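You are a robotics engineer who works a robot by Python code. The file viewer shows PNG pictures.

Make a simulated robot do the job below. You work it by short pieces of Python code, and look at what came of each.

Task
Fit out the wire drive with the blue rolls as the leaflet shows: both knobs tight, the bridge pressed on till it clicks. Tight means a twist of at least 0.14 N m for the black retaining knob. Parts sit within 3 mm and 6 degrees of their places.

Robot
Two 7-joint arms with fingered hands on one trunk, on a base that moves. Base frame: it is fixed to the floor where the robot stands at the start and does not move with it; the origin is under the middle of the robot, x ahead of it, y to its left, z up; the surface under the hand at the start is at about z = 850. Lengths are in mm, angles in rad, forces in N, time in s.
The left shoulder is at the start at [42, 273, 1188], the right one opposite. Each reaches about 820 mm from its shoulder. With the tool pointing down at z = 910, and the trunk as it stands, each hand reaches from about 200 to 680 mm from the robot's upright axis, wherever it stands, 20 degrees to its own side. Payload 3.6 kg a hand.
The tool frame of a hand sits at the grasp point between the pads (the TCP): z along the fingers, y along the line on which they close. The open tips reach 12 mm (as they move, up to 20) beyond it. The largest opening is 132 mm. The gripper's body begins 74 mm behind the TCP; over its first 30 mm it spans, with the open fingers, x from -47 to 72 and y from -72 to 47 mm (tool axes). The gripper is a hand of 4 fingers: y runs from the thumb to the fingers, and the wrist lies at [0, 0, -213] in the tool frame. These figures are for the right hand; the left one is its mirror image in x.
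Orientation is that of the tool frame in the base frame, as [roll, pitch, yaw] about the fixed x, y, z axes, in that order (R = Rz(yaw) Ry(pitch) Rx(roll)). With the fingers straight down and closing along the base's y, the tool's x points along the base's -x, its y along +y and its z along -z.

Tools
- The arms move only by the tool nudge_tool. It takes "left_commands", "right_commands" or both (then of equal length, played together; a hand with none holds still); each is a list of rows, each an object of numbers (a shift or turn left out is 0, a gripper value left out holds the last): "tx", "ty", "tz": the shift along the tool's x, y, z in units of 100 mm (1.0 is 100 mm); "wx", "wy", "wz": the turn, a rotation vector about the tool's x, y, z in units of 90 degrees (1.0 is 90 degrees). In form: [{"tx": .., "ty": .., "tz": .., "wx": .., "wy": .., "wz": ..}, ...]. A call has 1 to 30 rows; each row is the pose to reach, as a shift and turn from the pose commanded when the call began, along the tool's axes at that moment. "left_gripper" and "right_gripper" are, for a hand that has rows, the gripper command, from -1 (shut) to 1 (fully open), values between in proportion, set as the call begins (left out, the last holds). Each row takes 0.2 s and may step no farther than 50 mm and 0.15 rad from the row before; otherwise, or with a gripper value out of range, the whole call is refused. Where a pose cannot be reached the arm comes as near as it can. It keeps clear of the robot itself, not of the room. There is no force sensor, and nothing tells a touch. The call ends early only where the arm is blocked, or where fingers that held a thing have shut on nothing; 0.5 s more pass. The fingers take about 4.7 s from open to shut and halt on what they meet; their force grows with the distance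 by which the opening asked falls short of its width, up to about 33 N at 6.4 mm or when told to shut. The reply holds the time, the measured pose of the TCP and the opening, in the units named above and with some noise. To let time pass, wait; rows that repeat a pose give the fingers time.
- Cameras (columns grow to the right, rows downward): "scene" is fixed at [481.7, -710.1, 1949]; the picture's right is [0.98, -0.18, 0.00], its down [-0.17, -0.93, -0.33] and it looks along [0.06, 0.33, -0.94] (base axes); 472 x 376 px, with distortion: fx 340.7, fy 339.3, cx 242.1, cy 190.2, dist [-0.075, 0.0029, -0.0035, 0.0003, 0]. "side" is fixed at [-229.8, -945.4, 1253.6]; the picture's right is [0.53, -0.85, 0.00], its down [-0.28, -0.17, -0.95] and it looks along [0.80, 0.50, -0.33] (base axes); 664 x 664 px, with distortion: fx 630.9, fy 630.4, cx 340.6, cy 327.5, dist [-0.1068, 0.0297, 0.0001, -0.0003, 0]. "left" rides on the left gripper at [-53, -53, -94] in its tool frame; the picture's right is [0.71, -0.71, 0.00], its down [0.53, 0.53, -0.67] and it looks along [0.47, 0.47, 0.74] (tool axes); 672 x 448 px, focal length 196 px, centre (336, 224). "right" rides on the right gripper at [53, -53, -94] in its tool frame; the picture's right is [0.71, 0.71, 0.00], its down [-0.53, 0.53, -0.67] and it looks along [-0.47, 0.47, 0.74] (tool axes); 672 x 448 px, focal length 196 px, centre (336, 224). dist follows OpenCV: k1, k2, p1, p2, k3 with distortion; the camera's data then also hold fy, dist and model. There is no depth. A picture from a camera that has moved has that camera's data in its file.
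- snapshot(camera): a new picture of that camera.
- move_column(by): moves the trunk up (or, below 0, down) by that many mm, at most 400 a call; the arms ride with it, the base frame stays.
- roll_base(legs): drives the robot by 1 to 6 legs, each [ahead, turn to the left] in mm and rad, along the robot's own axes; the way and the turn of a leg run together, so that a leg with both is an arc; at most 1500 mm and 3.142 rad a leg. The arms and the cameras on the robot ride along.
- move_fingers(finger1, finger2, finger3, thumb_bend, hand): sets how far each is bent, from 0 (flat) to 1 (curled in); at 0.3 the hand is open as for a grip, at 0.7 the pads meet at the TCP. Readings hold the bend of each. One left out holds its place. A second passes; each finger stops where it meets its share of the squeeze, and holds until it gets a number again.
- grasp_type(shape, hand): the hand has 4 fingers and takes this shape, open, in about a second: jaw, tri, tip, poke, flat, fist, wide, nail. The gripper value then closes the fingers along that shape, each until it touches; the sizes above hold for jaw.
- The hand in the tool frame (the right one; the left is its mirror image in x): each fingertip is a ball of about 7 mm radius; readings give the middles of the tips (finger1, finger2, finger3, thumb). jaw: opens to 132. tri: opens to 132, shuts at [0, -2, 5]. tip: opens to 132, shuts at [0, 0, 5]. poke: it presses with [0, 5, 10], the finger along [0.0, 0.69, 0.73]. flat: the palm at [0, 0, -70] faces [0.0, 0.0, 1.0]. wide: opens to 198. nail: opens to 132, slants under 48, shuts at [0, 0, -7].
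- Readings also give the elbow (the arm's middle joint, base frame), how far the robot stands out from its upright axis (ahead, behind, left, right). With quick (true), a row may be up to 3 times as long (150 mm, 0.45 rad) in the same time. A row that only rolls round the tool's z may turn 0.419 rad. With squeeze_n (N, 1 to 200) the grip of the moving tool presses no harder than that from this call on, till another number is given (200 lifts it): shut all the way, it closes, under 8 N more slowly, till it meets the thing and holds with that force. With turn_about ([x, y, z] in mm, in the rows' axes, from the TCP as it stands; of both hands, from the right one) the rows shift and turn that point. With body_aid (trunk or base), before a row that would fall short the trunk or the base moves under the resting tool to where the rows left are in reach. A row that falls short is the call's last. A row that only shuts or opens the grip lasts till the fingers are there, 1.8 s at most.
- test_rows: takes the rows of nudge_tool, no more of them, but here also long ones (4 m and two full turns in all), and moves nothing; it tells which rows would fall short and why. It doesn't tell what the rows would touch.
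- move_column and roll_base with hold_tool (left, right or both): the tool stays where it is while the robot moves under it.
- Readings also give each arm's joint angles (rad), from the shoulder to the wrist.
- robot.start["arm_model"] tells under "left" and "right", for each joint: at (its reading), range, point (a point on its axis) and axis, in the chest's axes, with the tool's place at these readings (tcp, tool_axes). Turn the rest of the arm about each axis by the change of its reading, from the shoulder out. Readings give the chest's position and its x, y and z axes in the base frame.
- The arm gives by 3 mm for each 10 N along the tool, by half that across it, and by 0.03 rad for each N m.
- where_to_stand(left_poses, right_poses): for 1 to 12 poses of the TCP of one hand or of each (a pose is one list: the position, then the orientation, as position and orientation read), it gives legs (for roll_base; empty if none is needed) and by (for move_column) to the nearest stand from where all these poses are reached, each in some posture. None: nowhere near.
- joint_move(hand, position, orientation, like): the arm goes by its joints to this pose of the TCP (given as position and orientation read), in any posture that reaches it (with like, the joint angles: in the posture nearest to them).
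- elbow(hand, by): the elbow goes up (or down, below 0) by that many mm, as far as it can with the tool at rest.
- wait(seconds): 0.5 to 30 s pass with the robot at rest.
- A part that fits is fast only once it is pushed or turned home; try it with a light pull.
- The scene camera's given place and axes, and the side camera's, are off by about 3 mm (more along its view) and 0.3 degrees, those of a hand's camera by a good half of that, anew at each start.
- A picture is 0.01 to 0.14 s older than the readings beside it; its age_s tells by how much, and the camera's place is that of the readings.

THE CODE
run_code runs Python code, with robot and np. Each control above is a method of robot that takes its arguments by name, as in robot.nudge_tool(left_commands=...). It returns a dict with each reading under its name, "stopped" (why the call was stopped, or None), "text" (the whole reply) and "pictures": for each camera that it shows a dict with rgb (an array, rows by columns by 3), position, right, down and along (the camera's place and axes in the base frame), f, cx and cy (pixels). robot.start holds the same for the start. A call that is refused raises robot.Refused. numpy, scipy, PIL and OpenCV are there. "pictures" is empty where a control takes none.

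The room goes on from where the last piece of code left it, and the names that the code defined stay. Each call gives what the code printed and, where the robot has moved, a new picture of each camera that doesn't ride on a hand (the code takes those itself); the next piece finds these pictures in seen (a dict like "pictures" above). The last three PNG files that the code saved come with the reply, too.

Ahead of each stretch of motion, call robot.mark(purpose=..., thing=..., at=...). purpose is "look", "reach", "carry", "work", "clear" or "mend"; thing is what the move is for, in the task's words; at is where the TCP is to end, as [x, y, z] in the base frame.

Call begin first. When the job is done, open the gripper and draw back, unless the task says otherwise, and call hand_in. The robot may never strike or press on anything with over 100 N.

Request:
begin()

```text
The code runs in /workdir/runs/start0.
time_s: 0.0
left_position: [290.2, -12.3, 1215.8]
left_orientation: [-3.139, 0.001, -3.139]
left_width: 131.8
left_shape: jaw
left_bend: [0.3, 0.3, 0.3, 0.3]
left_fingertips: [[-73.3, 0.4, 4.6], [0.3, 73.2, 4.6], [72.5, 0.1, 4.2], [-0.3, -72.6, 5.2]]
left_joint angles: [2.217, 0.581, -1.21, 1.658, -0.892, 1.67, 0.07]
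left_elbow: [286.0, 274.7, 1385.7]
right_position: [402.1, -417.8, 1179.7]
right_orientation: [3.14, 0.001, -3.141]
right_width: 132.1
right_shape: jaw
right_bend: [0.3, 0.3, 0.3, 0.3]
right_fingertips: [[73.0, 0.4, 5.0], [-0.5, 72.0, 5.6], [-71.9, 0.2, 4.6], [0.1, -73.2, 4.8]]
right_joint angles: [1.494, 1.518, -0.873, 1.696, -1.234, 2.011, 2.204]
right_elbow: [180.4, -547.0, 1263.5]
trunk travel left (down, up): [-434.0, 242.0]
robot x, y, heading: [0.8, 2.7, -0.001]
stands out: [482.0, 250.0, 349.0, 613.0]
chest position: [6.0, -0.5, 1155.8]
chest axes: [[0.9996, 0.0, -0.0266], [0.0, 1.0, 0.0001], [0.0266, -0.0001, 0.9996]]
at 0 s; pictures: scene, side
```

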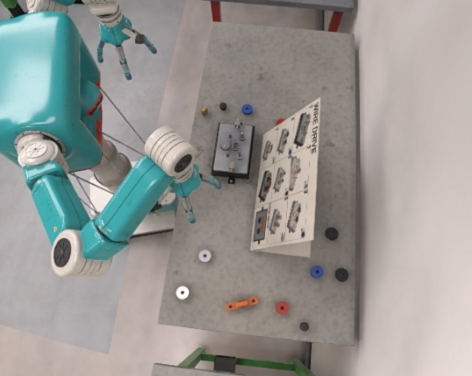

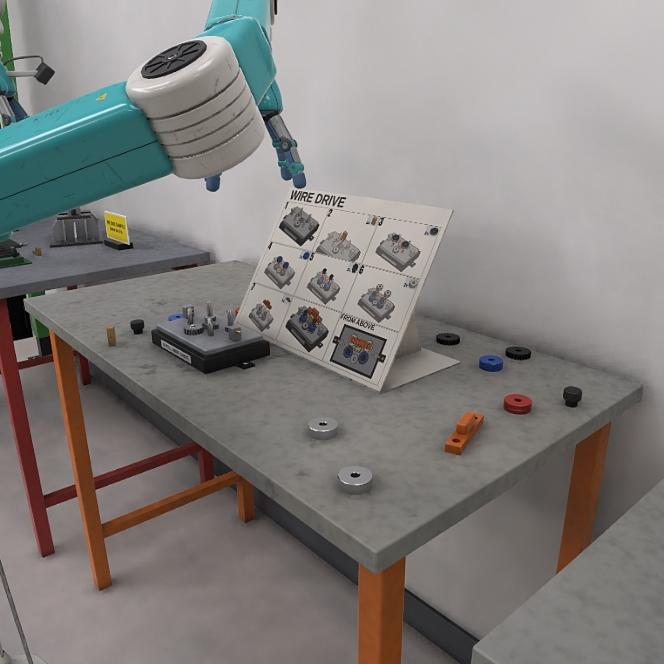

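```python
from PIL import Image
import cv2, json
print(robot.start.keys())
print(json.dumps(robot.start['arm_model'],default=str)[:4000])
P={}
for c in ['scene','side','left','right']:
    r=robot.snapshot(camera=c)
    P[c]=r['pictures'][c]
    print(c,{k:v for k,v in P[c].items() if k!='rgb'})
def save(img,name,s=1,box=None):
    im=Image.fromarray(img)
    if box: im=im.crop(box)
    if s!=1: im=im.resize((int(im.width*s),int(im.height*s)),Image.LANCZOS)
    im.save(name)
save(P['side']['rgb'],'side_leaf.png',5,(225,180,465,400))
save(P['left']['rgb'],'l.png',2)
save(P['right']['rgb'],'r.png',2)
```

```text
dict_keys(['stopped', 'text', 'time_s', 'left_position', 'left_orientation', 'left_width', 'left_shape', 'left_bend', 'left_fingertips', 'left_joint angles', 'left_elbow', 'right_position', 'right_orientation', 'right_width', 'right_shape', 'right_bend', 'right_fingertips', 'right_joint angles', 'right_elbow', 'trunk travel left (down, up)', 'robot x, y, heading', 'stands out', 'chest position', 'chest axes', 'pictures', 'arm_model'])
{"left": {"at": [2.21727, 0.58154, -1.20986, 1.65736, -0.89169, 1.66976, 0.07069], "range": [[-1.15192, 2.96706], [-0.40143, 2.56563], [-2.56563, 2.56563], [0.03491, 2.51327], [-2.86234, 2.86234], [-2.00713, 2.00713], [-3.00197, 3.00197]], "point": [[19.1, 214.6, 1.5], [35.1, 273.2, 32.3], [106.8, 282.0, 91.7], [274.0, 273.8, 235.0], [289.7, 182.6, 262.9], [275.7, -11.8, 282.0], [277.2, -11.8, 227.0]], "axis": [[0.0002, -0.9554, -0.2955], [-0.6029, -0.2359, 0.7622], [-0.7663, -0.0945, -0.6355], [0.6424, -0.121, -0.7567], [0.0716, 0.9926, -0.0979], [0.9972, -0.0692, 0.0275], [-0.0275, 0.001, 0.9996]], "slides": [false, false, false, false, false, false, false], "tcp": [281.5, -12.0, 69.2], "tool_axes": [[-0.9996, -0.0014, -0.0275], [-0.0014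, 1.0, -0.001], [0.0275, -0.001, -0.9996]]}, "right": {"at": [1.4933, 1.51791, -0.87354, 1.69576, -1.23482, 2.01132, 2.20383], "range": [[-1.15192, 2.96706], [-0.40143, 2.56563], [-2.56563, 2.56563], [0.03491, 2.51327], [-2.86234, 2.86234], [-2.00713, 2.00713], [-3.00197, 3.00197]], "point": [[19.1, -214.5, 1.5], [39.1, -277.1, 19.2], [71.3, -361.7, 42.8], [168.9, -546.8, 111.9], [247.8, -522.1, 162.0], [388.3, -417.3, 249.3], [389.8, -417.3, 194.3]], "axis": [[-0.0002, -0.9553, 0.2956], [-0.0767, -0.2947, -0.9525], [0.3443, -0.9044, 0.2521], [-0.5421, 0.0277, 0.8399], [0.7177, 0.5351, 0.4456], [-0.5914, 0.8062, -0.0157], [0.0265, 0.0, -0.9997]], "slides": [false, false, false, false, false, false, false], "tcp": [394.0, -417.3, 36.4], "tool_axes": [[-0.9997, 0.0001, -0.0265], [0.0001, 1.0, 0.0], [0.0265, 0.0, -0.9997]]}}
scene {'position': array([ 481.7, -710.1, 1949. ]), 'right': array([ 0.9842, -0.177 ,  0.    ]), 'down': array([-0.1668, -0.9276, -0.3344]), 'along': array([ 0.0592,  0.3291, -0.9424]), 'f': 340.7, 'cx': 242.1, 'cy': 190.2, 'fy': 339.3, 'dist': array([-0.075 ,  0.0029, -0.0035,  0.0003,  0.    ]), 'model': 'radial', 'age_s': 0.048}
side {'position': array([-229.8, -945.4, 1253.6]), 'right': array([ 0.5319, -0.8468,  0.    ]), 'down': array([-0.2757, -0.1732, -0.9455]), 'along': array([ 0.8006,  0.503 , -0.3256]), 'f': 630.9, 'cx': 340.6, 'cy': 327.5, 'fy': 630.4, 'dist': array([-1.068e-01,  2.970e-02,  1.000e-04, -3.000e-04,  0.000e+00]), 'model': 'radial', 'age_s': 0.038}
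left {'position': array([ 344.1,  -66.3, 1310. ]), 'right': array([-7.066e-01, -7.076e-01,  1.000e-04]), 'down': array([-0.5264,  0.5258,  0.6682]), 'along': array([-0.4728,  0.472 , -0.744 ]), 'f': 195.7, 'cx': 336.0, 'cy': 224.0, 'age_s': 0.037}
right {'position': array([ 348.5, -469.7, 1275.2]), 'right': array([-7.074e-01,  7.069e-01,  3.000e-04]), 'down': array([0.5261, 0.5261, 0.6681]), 'along': array([ 0.4721,  0.4728, -0.744 ]), 'f': 195.7, 'cx': 336.0, 'cy': 224.0, 'age_s': 0.016}
at 0 s; pictures: side_leaf.png, l.png, r.png
```

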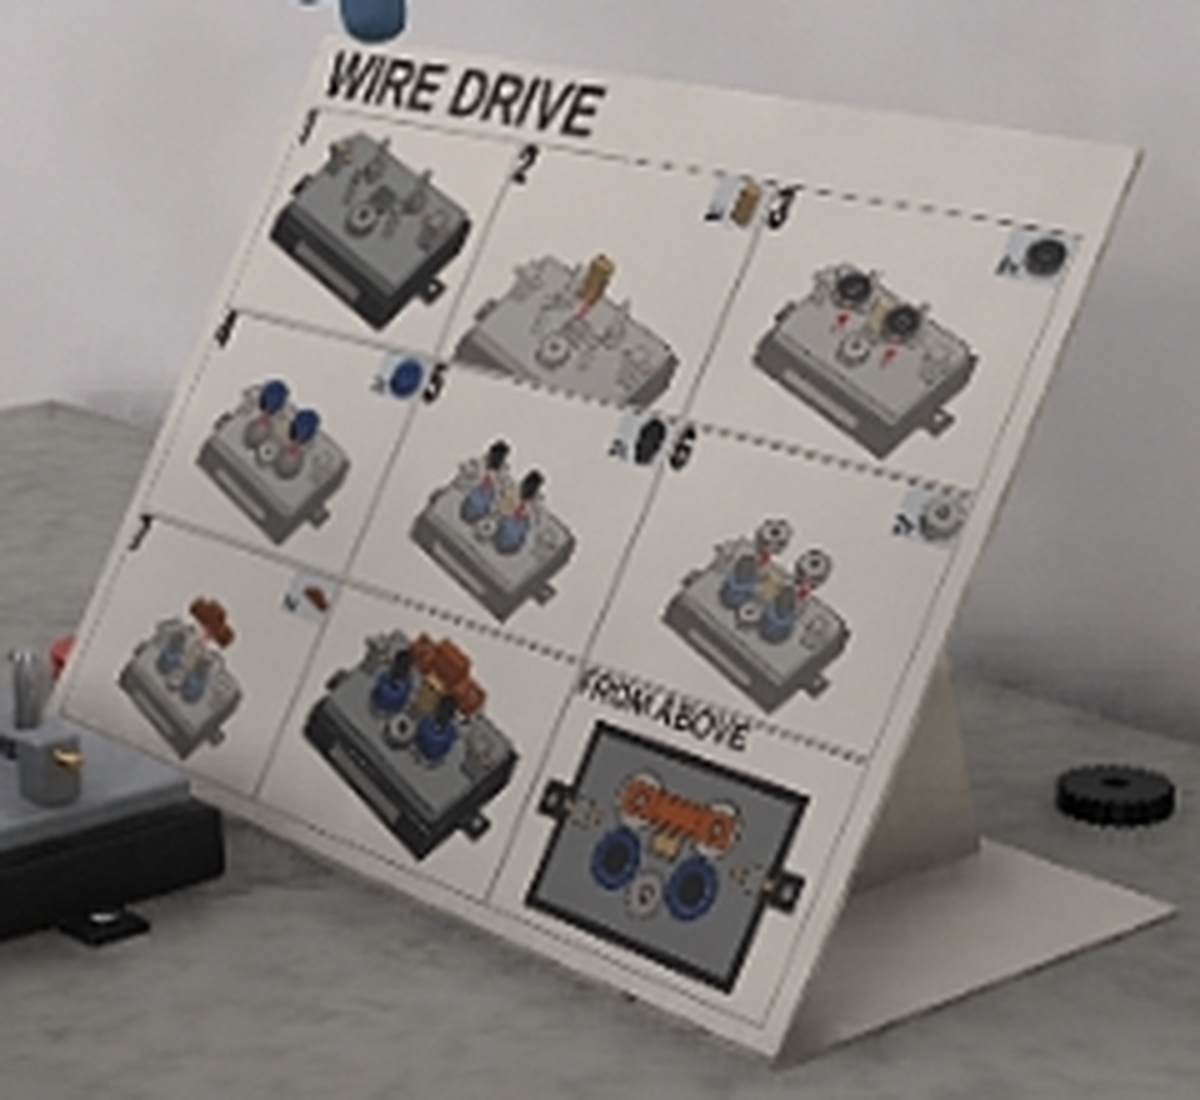

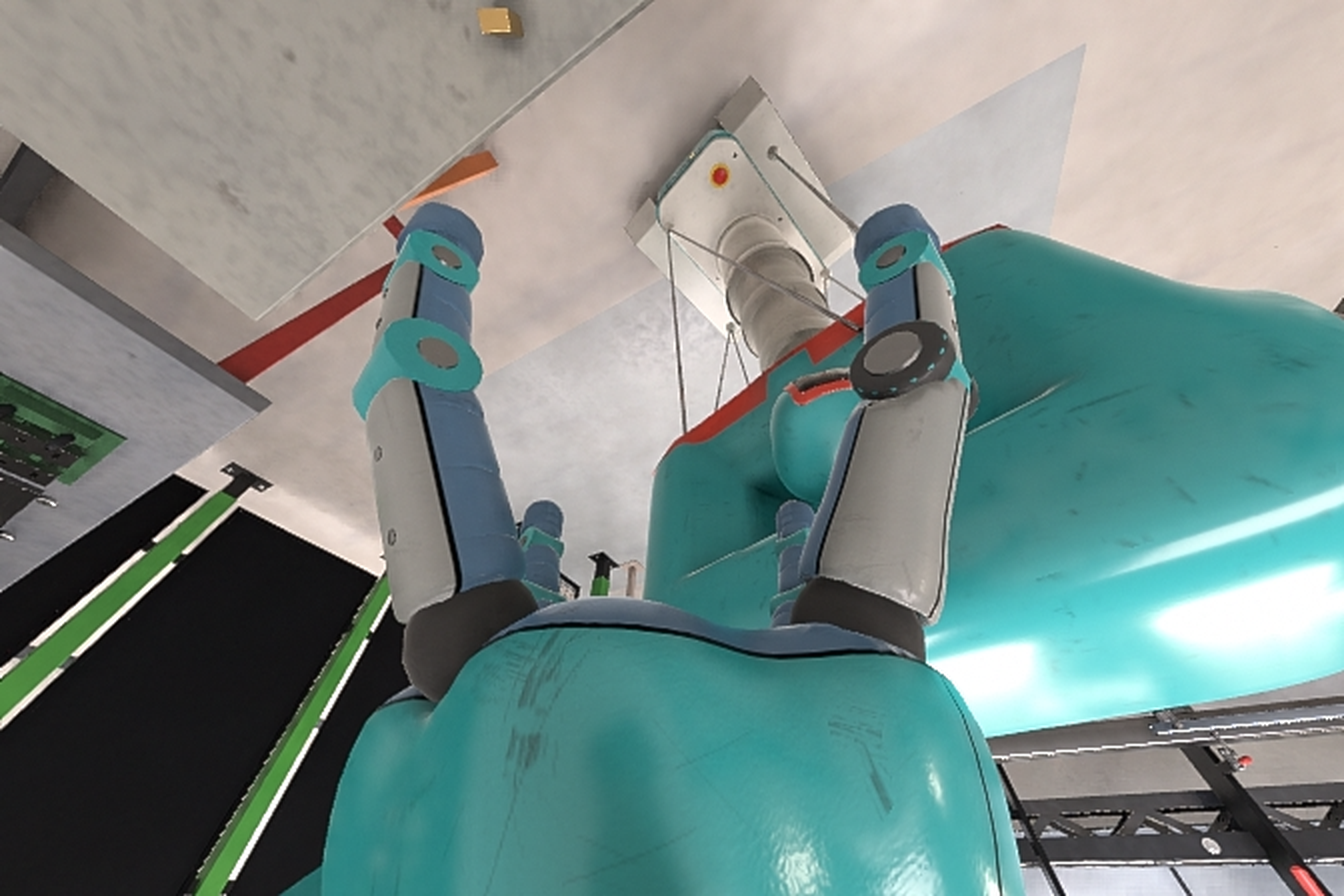

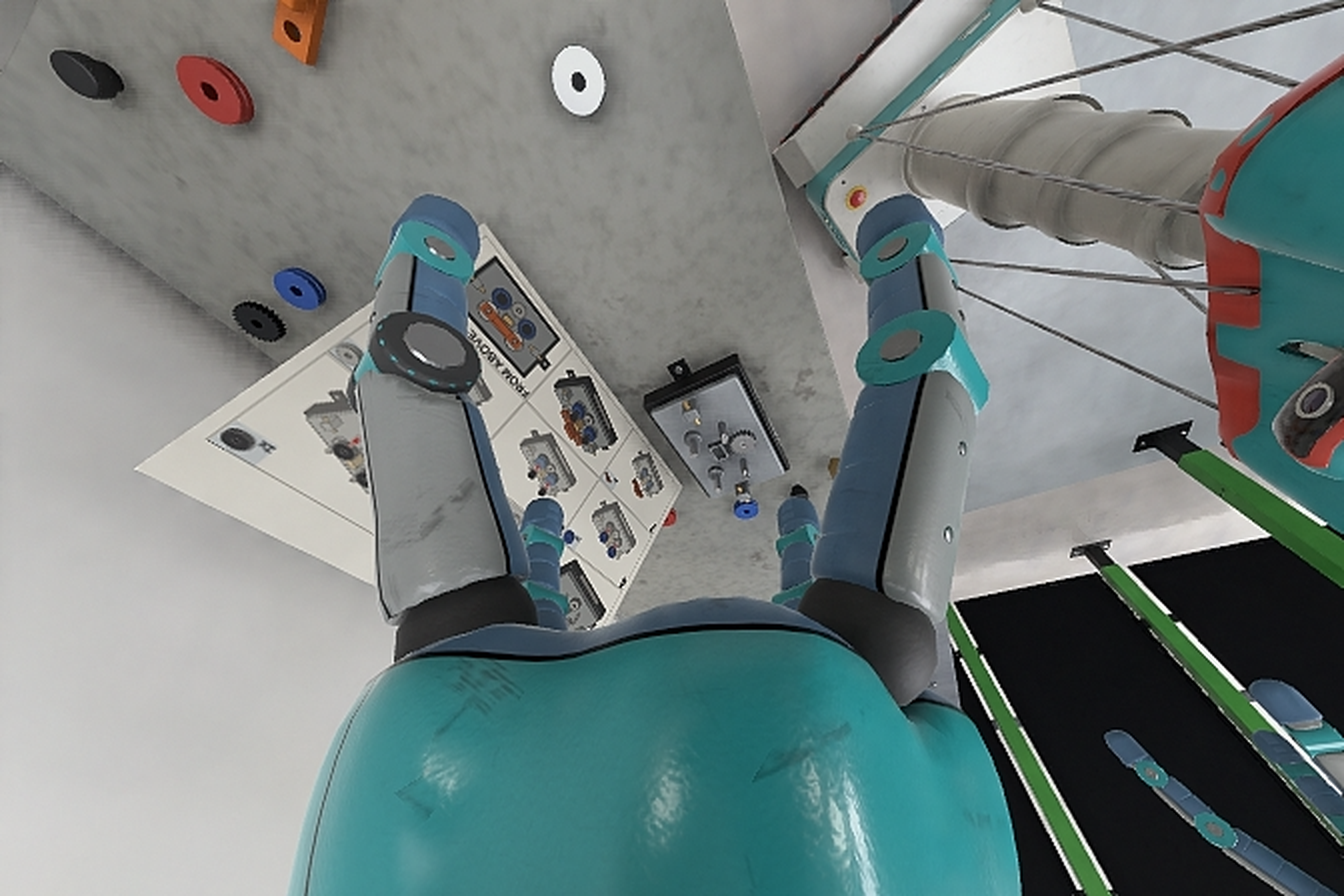

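```python
def avg(c,n=12):
    ims=[]
    for i in range(n):
        p=robot.snapshot(camera=c)['pictures'][c]
        ims.append(p['rgb'].astype(np.float32))
    p=dict(p); p['rgb']=np.clip(np.mean(ims,0)+.5,0,255).astype(np.uint8)
    p['sd']=float(np.std(ims,0).mean())
    return p
A={c:avg(c) for c in ['scene','side','right','left']}
print({c:A[c]['sd'] for c in A})
save(A['side']['rgb'],'a.png',7,(90,280,290,390))
save(A['scene']['rgb'],'b.png',9,(190,90,300,200))
save(A['scene']['rgb'],'c.png',6,(160,210,370,350))
```

```text
{'scene': 0.7276231050491333, 'side': 0.7164530754089355, 'right': 5.9098219871521, 'left': 5.247288227081299}
at 0 s; pictures: a.png, b.png, c.png
```

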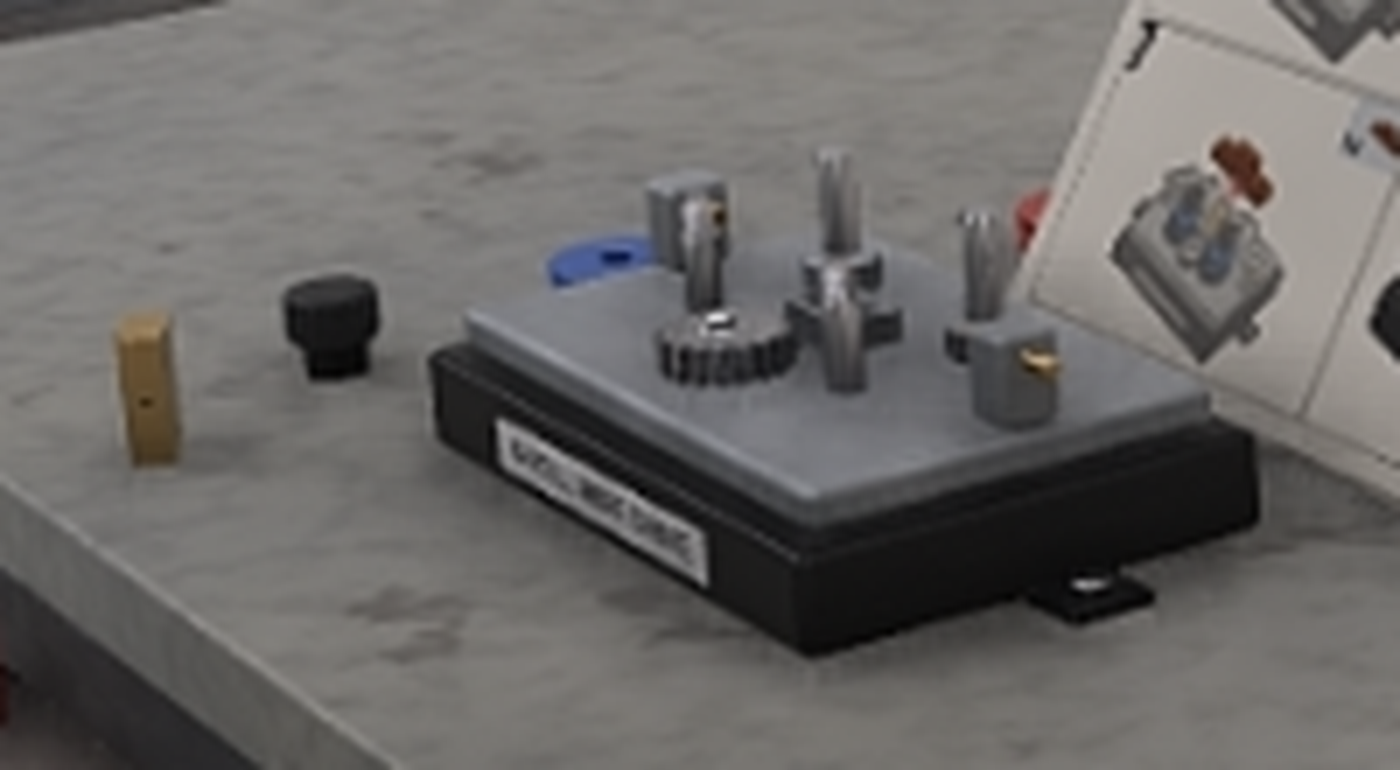

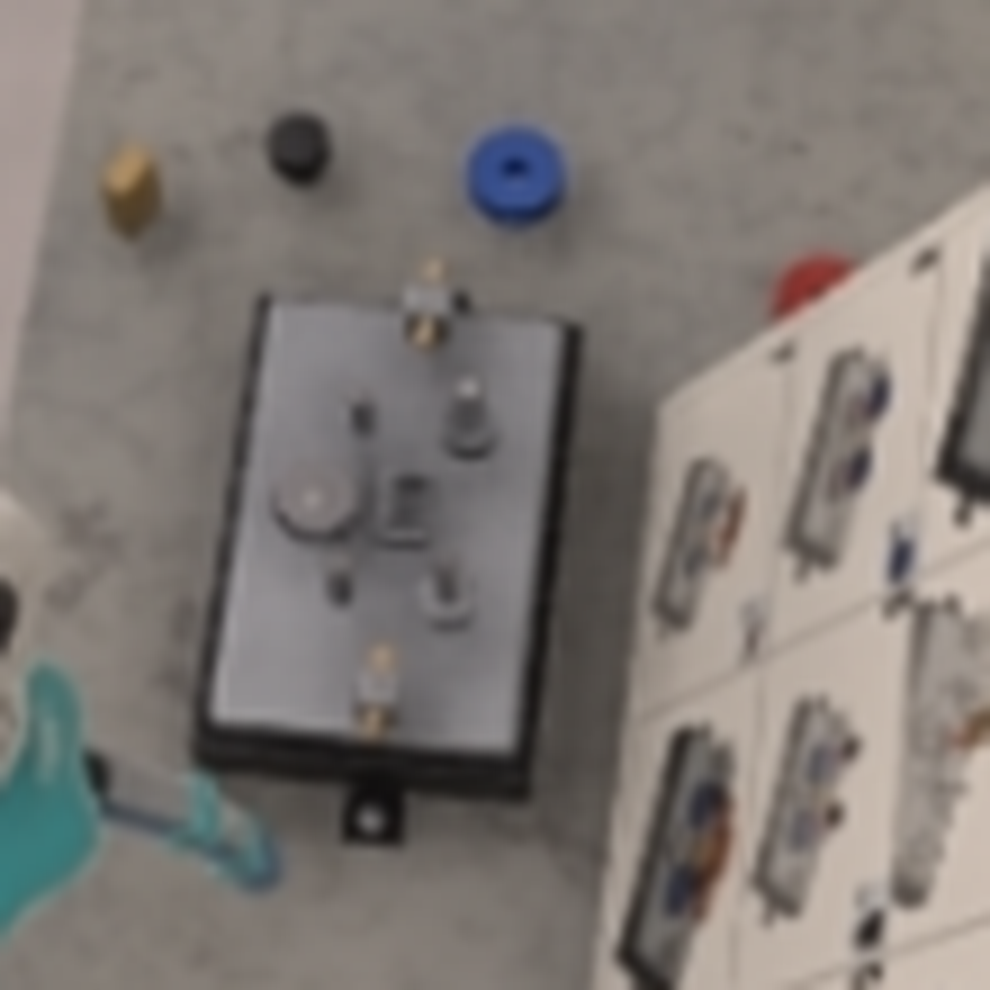

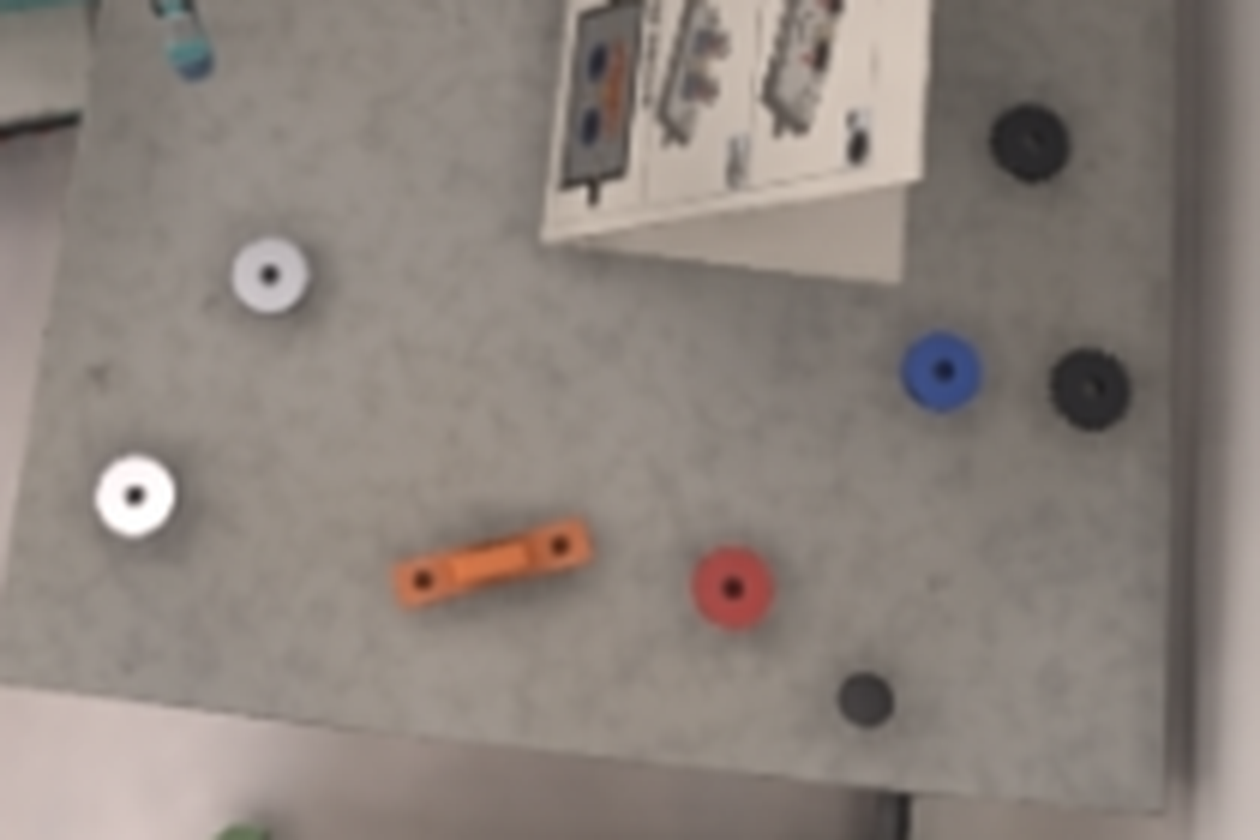

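```python
from scipy.spatial.transform import Rotation as Rot
from scipy.optimize import least_squares
np.set_printoptions(precision=3,suppress=True,linewidth=160)
def camR(p):
    R=np.array([p['right'],p['down'],p['along']],float)
    u,s,v=np.linalg.svd(R); return u@v
def K(p): return np.array([[p['f'],0,p['cx']],[0,p.get('fy',p['f']),p['cy']],[0,0,1.]])
def D(p): return np.array(p.get('dist',np.zeros(5)),float)
def proj(p,X):
    X=np.atleast_2d(np.array(X,float))
    c=(X-p['position'])@camR(p).T
    x=c[:,0]/c[:,2]; y=c[:,1]/c[:,2]
    k1,k2,p1,p2,k3=D(p); r2=x*x+y*y
    f=1+k1*r2+k2*r2**2+k3*r2**3
    xd=x*f+2*p1*x*y+p2*(r2+2*x*x); yd=y*f+p1*(r2+2*y*y)+2*p2*x*y
    return np.c_[p['f']*xd+p['cx'],p.get('fy',p['f'])*yd+p['cy']]
def ray(p,uv):
    n=cv2.undistortPoints(np.array([[uv]],float),K(p),D(p))[0,0]
    d=np.array([n[0],n[1],1.])@camR(p)
    return np.array(p['position'],float),d/np.linalg.norm(d)
def onz(p,uv,z):
    o,d=ray(p,uv); return o+d*(z-o[2])/d[2]
def tri(obs):
    M=np.zeros((3,3));b=np.zeros(3);rs=[]
    for p,uv in obs:
        o,d=ray(p,uv); Q=np.eye(3)-np.outer(d,d); M+=Q;b+=Q@o; rs.append((o,Q))
    X=np.linalg.solve(M,b)
    return X,[float(np.linalg.norm(Q@(X-o))) for o,Q in rs]
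def z2p(uv,s,box): return (box[0]+uv[0]/s-.5,box[1]+uv[1]/s-.5)
def ortho(p,cx,cy,z,half,s):
    # picture: up=+x, left=+y
    n=int(2*half*s); g=(np.arange(n)+.5)/s-half
    Y,X=np.meshgrid(cy-g,cx-g)
    uv=proj(p,np.c_[X.ravel(),Y.ravel(),np.full(X.size,z)]).astype(np.float32)
    return cv2.remap(p['rgb'],uv[:,0].reshape(n,n),uv[:,1].reshape(n,n),cv2.INTER_CUBIC)
save(A['side']['rgb'],'a.png',4,(290,310,610,510))
save(A['right']['rgb'],'b.png',8,(300,160,440,280))
save(A['right']['rgb'],'c.png',4,(0,0,330,200))
```

```text
at 0 s; pictures: a.png, b.png, c.png
```

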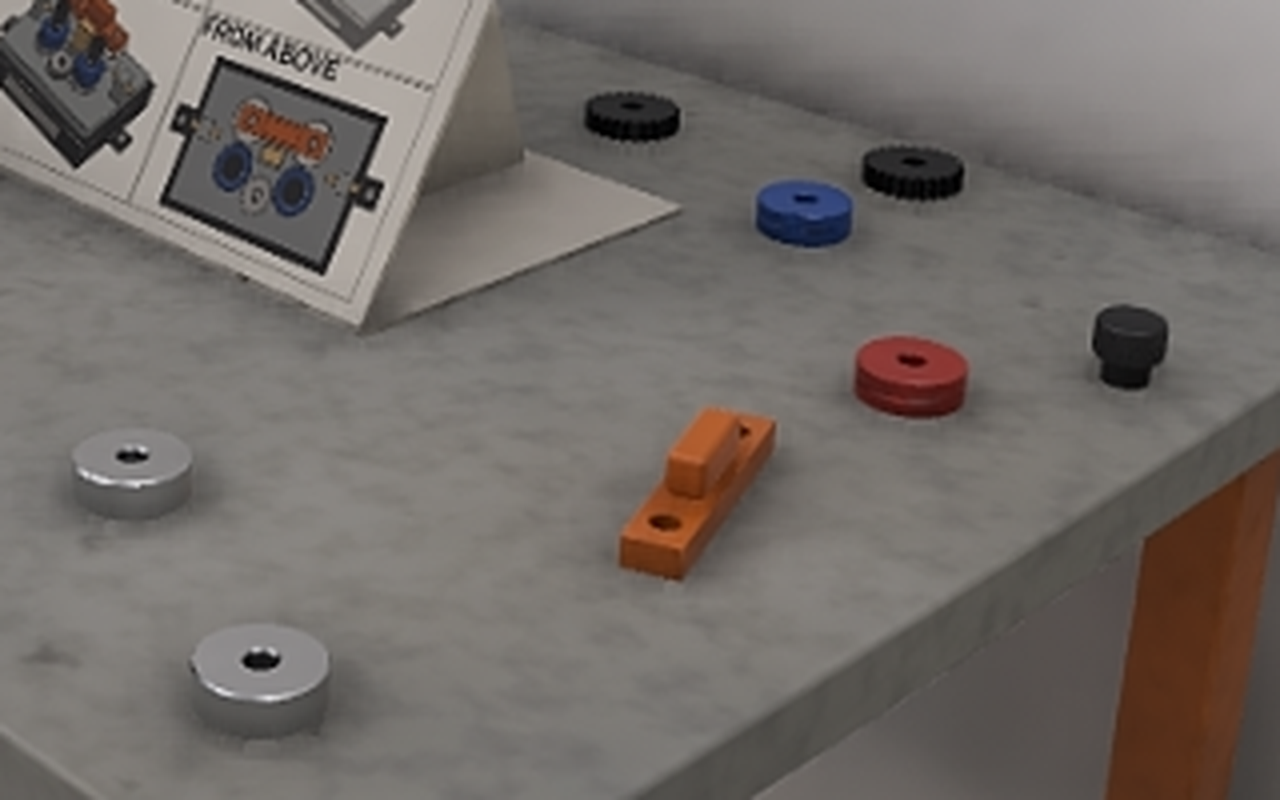

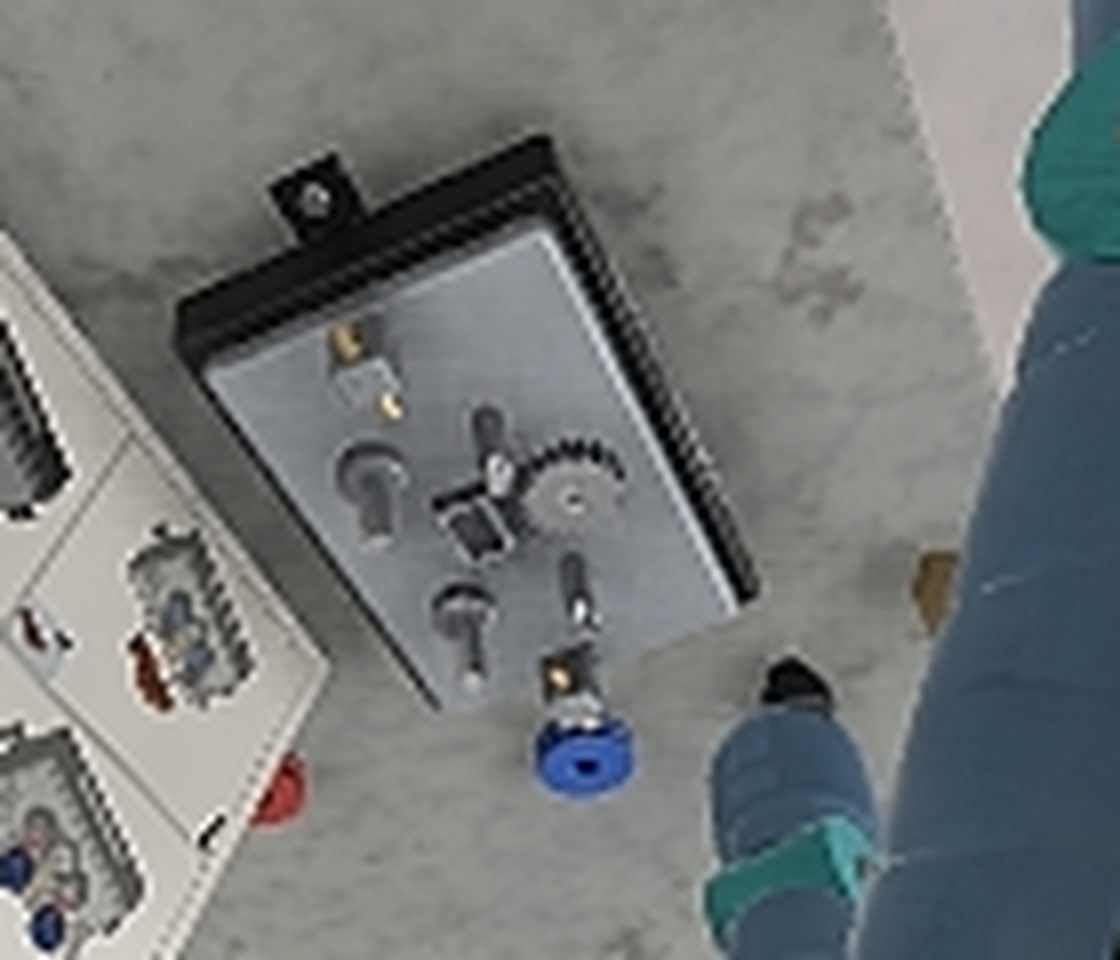

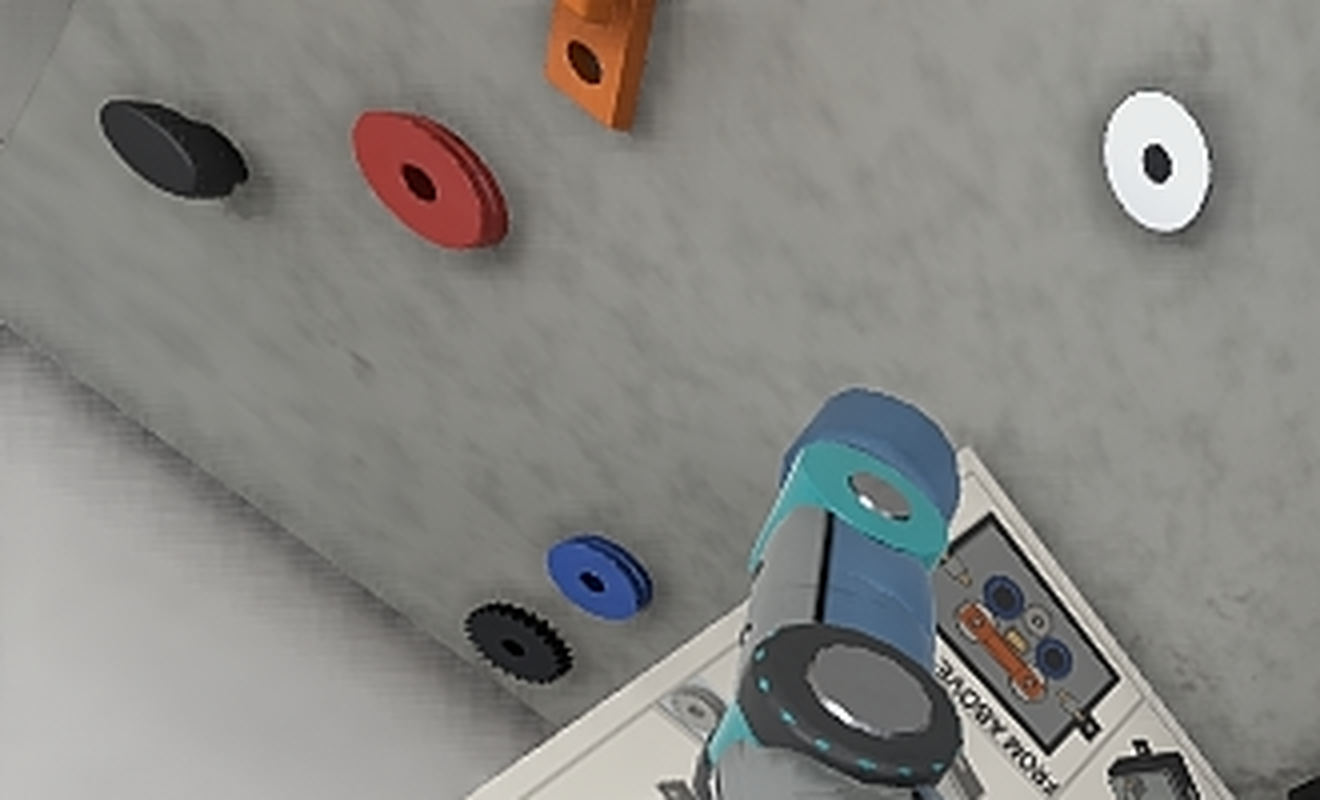

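```python
S=A['scene'];E=A['side'];Rr=A['right'];Ll=A['left']
s1=lambda u,v:(S,z2p((u,v),9,(190,90)))
s2=lambda u,v:(S,z2p((u,v),6,(160,210)))
e1=lambda u,v:(E,z2p((u,v),7,(90,280)))
e2=lambda u,v:(E,z2p((u,v),4,(290,310)))
e3=lambda u,v:(E,z2p((u,v),5,(225,180)))
r1=lambda u,v:(Rr,z2p((u,v),8,(300,160)))
r2=lambda u,v:(Rr,z2p((u,v),4,(0,0)))
r3=lambda u,v:(Rr,z2p((u,v),2,(0,0)))
l3=lambda u,v:(Ll,z2p((u,v),2,(0,0)))
O=dict(
 sil1=[s2(270,274),e2(131,455),r2(1157,162)],
 sil2=[s2(135,495),e2(261,659)],
 red=[s2(733,588),e2(911,360),r2(420,183)],
 blue2=[s2(944,371),e2(805,199),r2(593,582)],
 gear2=[s2(1091,388),e2(913,161),r2(513,647)],
 gear1=[s2(1031,141),e2(632,106)],
 knob2=[s2(867,700),e2(1131,321),r2(148,149)],
 brA=[s2(423,580),e2(665,522)],
 brB=[s2(560,545),e2(737,431),r2(584,62)],
 blue1=[s1(515,168),e1(617,257),r1(585,767)],
 knob1=[s1(299,143),e1(331,290)],
 brass=[s1(131,170),e1(145,325),l3(493,21)],
 pinion=[s1(313,497),e1(718,320),r1(573,499)],
 pinL=[s1(468,388),e1(832,153),r1(472,680)],
 pinR=[s1(446,560),e1(981,215),r1(377,540)],
 shL=[s1(360,390),e1(700,198),r1(580,612)],
 shR=[s1(338,562),e1(838,277),r1(498,473)],
 plNR=[s1(213,718),e1(815,492),r1(545,232)],
 plFR=[s1(517,748),e1(1208,390),r1(208,378)],
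 plNL=[s1(272,303),e1(470,315),r1(738,612)],
 leafBR=[s2(542,240),e2(360,327),r2(966,448)],
 leafTR=[s2(921,180),e3(1140,150),r3(136,468)],
 leafBL=[s1(662,402),r1(328,665)],
 leafFoot=[s2(901,281),e2(681,208)],
)
X0={}
for k,o in O.items():
    X0[k],e=tri(o); print(k,X0[k].round(1),np.round(e,1), tri(o[:2])[0].round(1))
print(tri([(S,(320,97)),e3(325,37)]))
for uv in [(159,323),(354,344),(355,34),(213,22)]: print(onz(S,uv,850))
```

```text
sil1 [ 392.8 -526.7  860.9] [0.4 1.  1.2] [ 392.7 -525.9  860.3]
sil2 [ 307.3 -627.6  861. ] [0.4 0.4] [ 307.3 -627.6  861. ]
red [ 600.9 -726.7  861.6] [0.8 1.4 0.7] [ 600.9 -726.4  861. ]
blue2 [ 732.7 -640.1  860.9] [0.8 1.4 1. ] [ 733.4 -639.4  860.1]
gear2 [ 807.8 -663.4  858.3] [0.7 1.2 1.1] [ 808.6 -662.8  857.5]
gear1 [ 811.5 -527.4  856.5] [0.5 0.5] [ 811.5 -527.4  856.5]
knob2 [ 653.9 -792.2  872.2] [0.6 1.5 1.1] [ 654.3 -791.8  871.1]
brA [ 446.4 -694.5  859. ] [0.9 0.9] [ 446.4 -694.5  859. ]
brB [ 518.7 -690.6  859.4] [0.1 0.7 0.8] [ 518.6 -690.3  858.8]
blue1 [626.  -14.1 857.6] [2.5 0.4 2.9] [625.4 -13.  858.3]
knob1 [538.4   8.5 868.7] [0.6 0.6] [538.4   8.5 868.7]
brass [468.6  -0.8 880.7] [1.3 0.7 0.7] [468.8   0.2 880.1]
pinion [ 517.6 -168.8  897.5] [1.  1.6 2.6] [ 516.7 -167.9  897.7]
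pinL [ 582.  -147.4  921.6] [2.1 0.3 2.4] [ 581.6 -146.3  922. ]
pinR [ 561.1 -217.4  921.9] [2.2 0.3 1.9] [ 561.  -216.4  922.1]
shL [ 540.8 -140.   917.3] [3.2 1.8 4.7] [ 541.4 -137.9  918.7]
shR [ 521.3 -206.5  914.2] [1.2 0.6 1.8] [ 521.3 -205.5  914.5]
plNR [ 466.2 -247.3  884.5] [1.1 0.4 0.9] [ 465.8 -247.2  884.5]
plFR [ 575.7 -278.3  882. ] [0.5 0.9 1.1] [ 575.9 -277.6  881.9]
plNL [516.6 -73.9 882.6] [2.2 0.7 1.5] [515.9 -73.6 882.8]
leafBR [ 539.3 -533.   852.5] [0.7 1.3 1.9] [ 539.  -532.1  851.5]
leafTR [ 684.2 -576.9 1112. ] [1.5 2.  0.7] [ 684.5 -576.5 1111.5]
leafBL [ 665.4 -128.4  848.6] [2.9 2.9] [ 665.4 -128.4  848.6]
leafFoot [ 725.  -587.7  847.9] [0.8 0.8] [ 725.  -587.7  847.9]
(array([ 809.253, -171.515, 1109.547]), [0.7393085990694718, 0.7393085990697017])
[ 223.943 -707.881  850.   ]
[ 795.371 -874.332  850.   ]
[1140.074  275.359  850.   ]
[563.403 440.766 850.   ]
at 0 s; pictures: none, as the robot has not moved
```

```python
th=np.radians(-16.4); U=np.array([np.cos(th),np.sin(th),0]); V=np.array([-np.sin(th),np.cos(th),0])
def uv_(X): X=np.array(X,float); return np.array([X[:2]@U[:2],X[:2]@V[:2],X[2] if len(X)>2 else 0])
def xy_(u,v,z=0): return U*u+V*v+np.array([0,0,z])
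for k in X0: print(k,uv_(X0[k]).round(1))
rs=[robot.snapshot(camera='right') for i in range(10)]
print(rs[0].keys()); print(rs[0]['text'])
print(np.array([r['pictures']['right']['position'] for r in rs]))
print(np.array([r['pictures']['right']['along'] for r in rs]).std(0)*1000)
save(S['rgb'],'a.png',3)
save(E['rgb'],'b.png',2)
save(S['rgb'],'c.png',9,(80,0,180,100))
```

```text
sil1 [ 525.5 -394.4  860.9]
sil2 [ 472.  -515.3  861. ]
red [ 781.6 -527.5  861.6]
blue2 [ 883.6 -407.2  860.9]
gear2 [ 962.3 -408.4  858.3]
gear1 [ 927.4 -276.8  856.5]
knob2 [ 851.  -575.4  872.2]
brA [ 624.3 -540.2  859. ]
brB [ 692.6 -516.1  859.4]
blue1 [604.5 163.2 857.6]
knob1 [514.1 160.2 868.7]
brass [449.7 131.5 880.7]
pinion [544.2 -15.8 897.5]
pinL [600.   23.  921.6]
pinR [599.7 -50.2 921.9]
shL [558.4  18.4 917.3]
shR [558.4 -50.9 914.2]
plNR [ 517.1 -105.6  884.5]
plFR [ 630.9 -104.4  882. ]
plNL [516.4  74.9 882.6]
leafBR [ 667.9 -359.   852.5]
leafTR [ 819.2 -360.3 1112. ]
leafBL [674.6  64.7 848.6]
leafFoot [ 861.4 -359.1  847.9]
dict_keys(['stopped', 'text', 'taken', 'pictures'])
taken
[[ 348.5 -469.7 1275.2]
 [ 348.5 -469.7 1275.2]
 [ 348.5 -469.7 1275.2]
 [ 348.5 -469.7 1275.2]
 [ 348.5 -469.7 1275.2]
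 [ 348.5 -469.7 1275.2]
 [ 348.5 -469.7 1275.2]
 [ 348.5 -469.7 1275.2]
 [ 348.5 -469.7 1275.2]
 [ 348.5 -469.7 1275.2]]
[0. 0. 0.]
at 0 s; pictures: a.png, b.png, c.png
```

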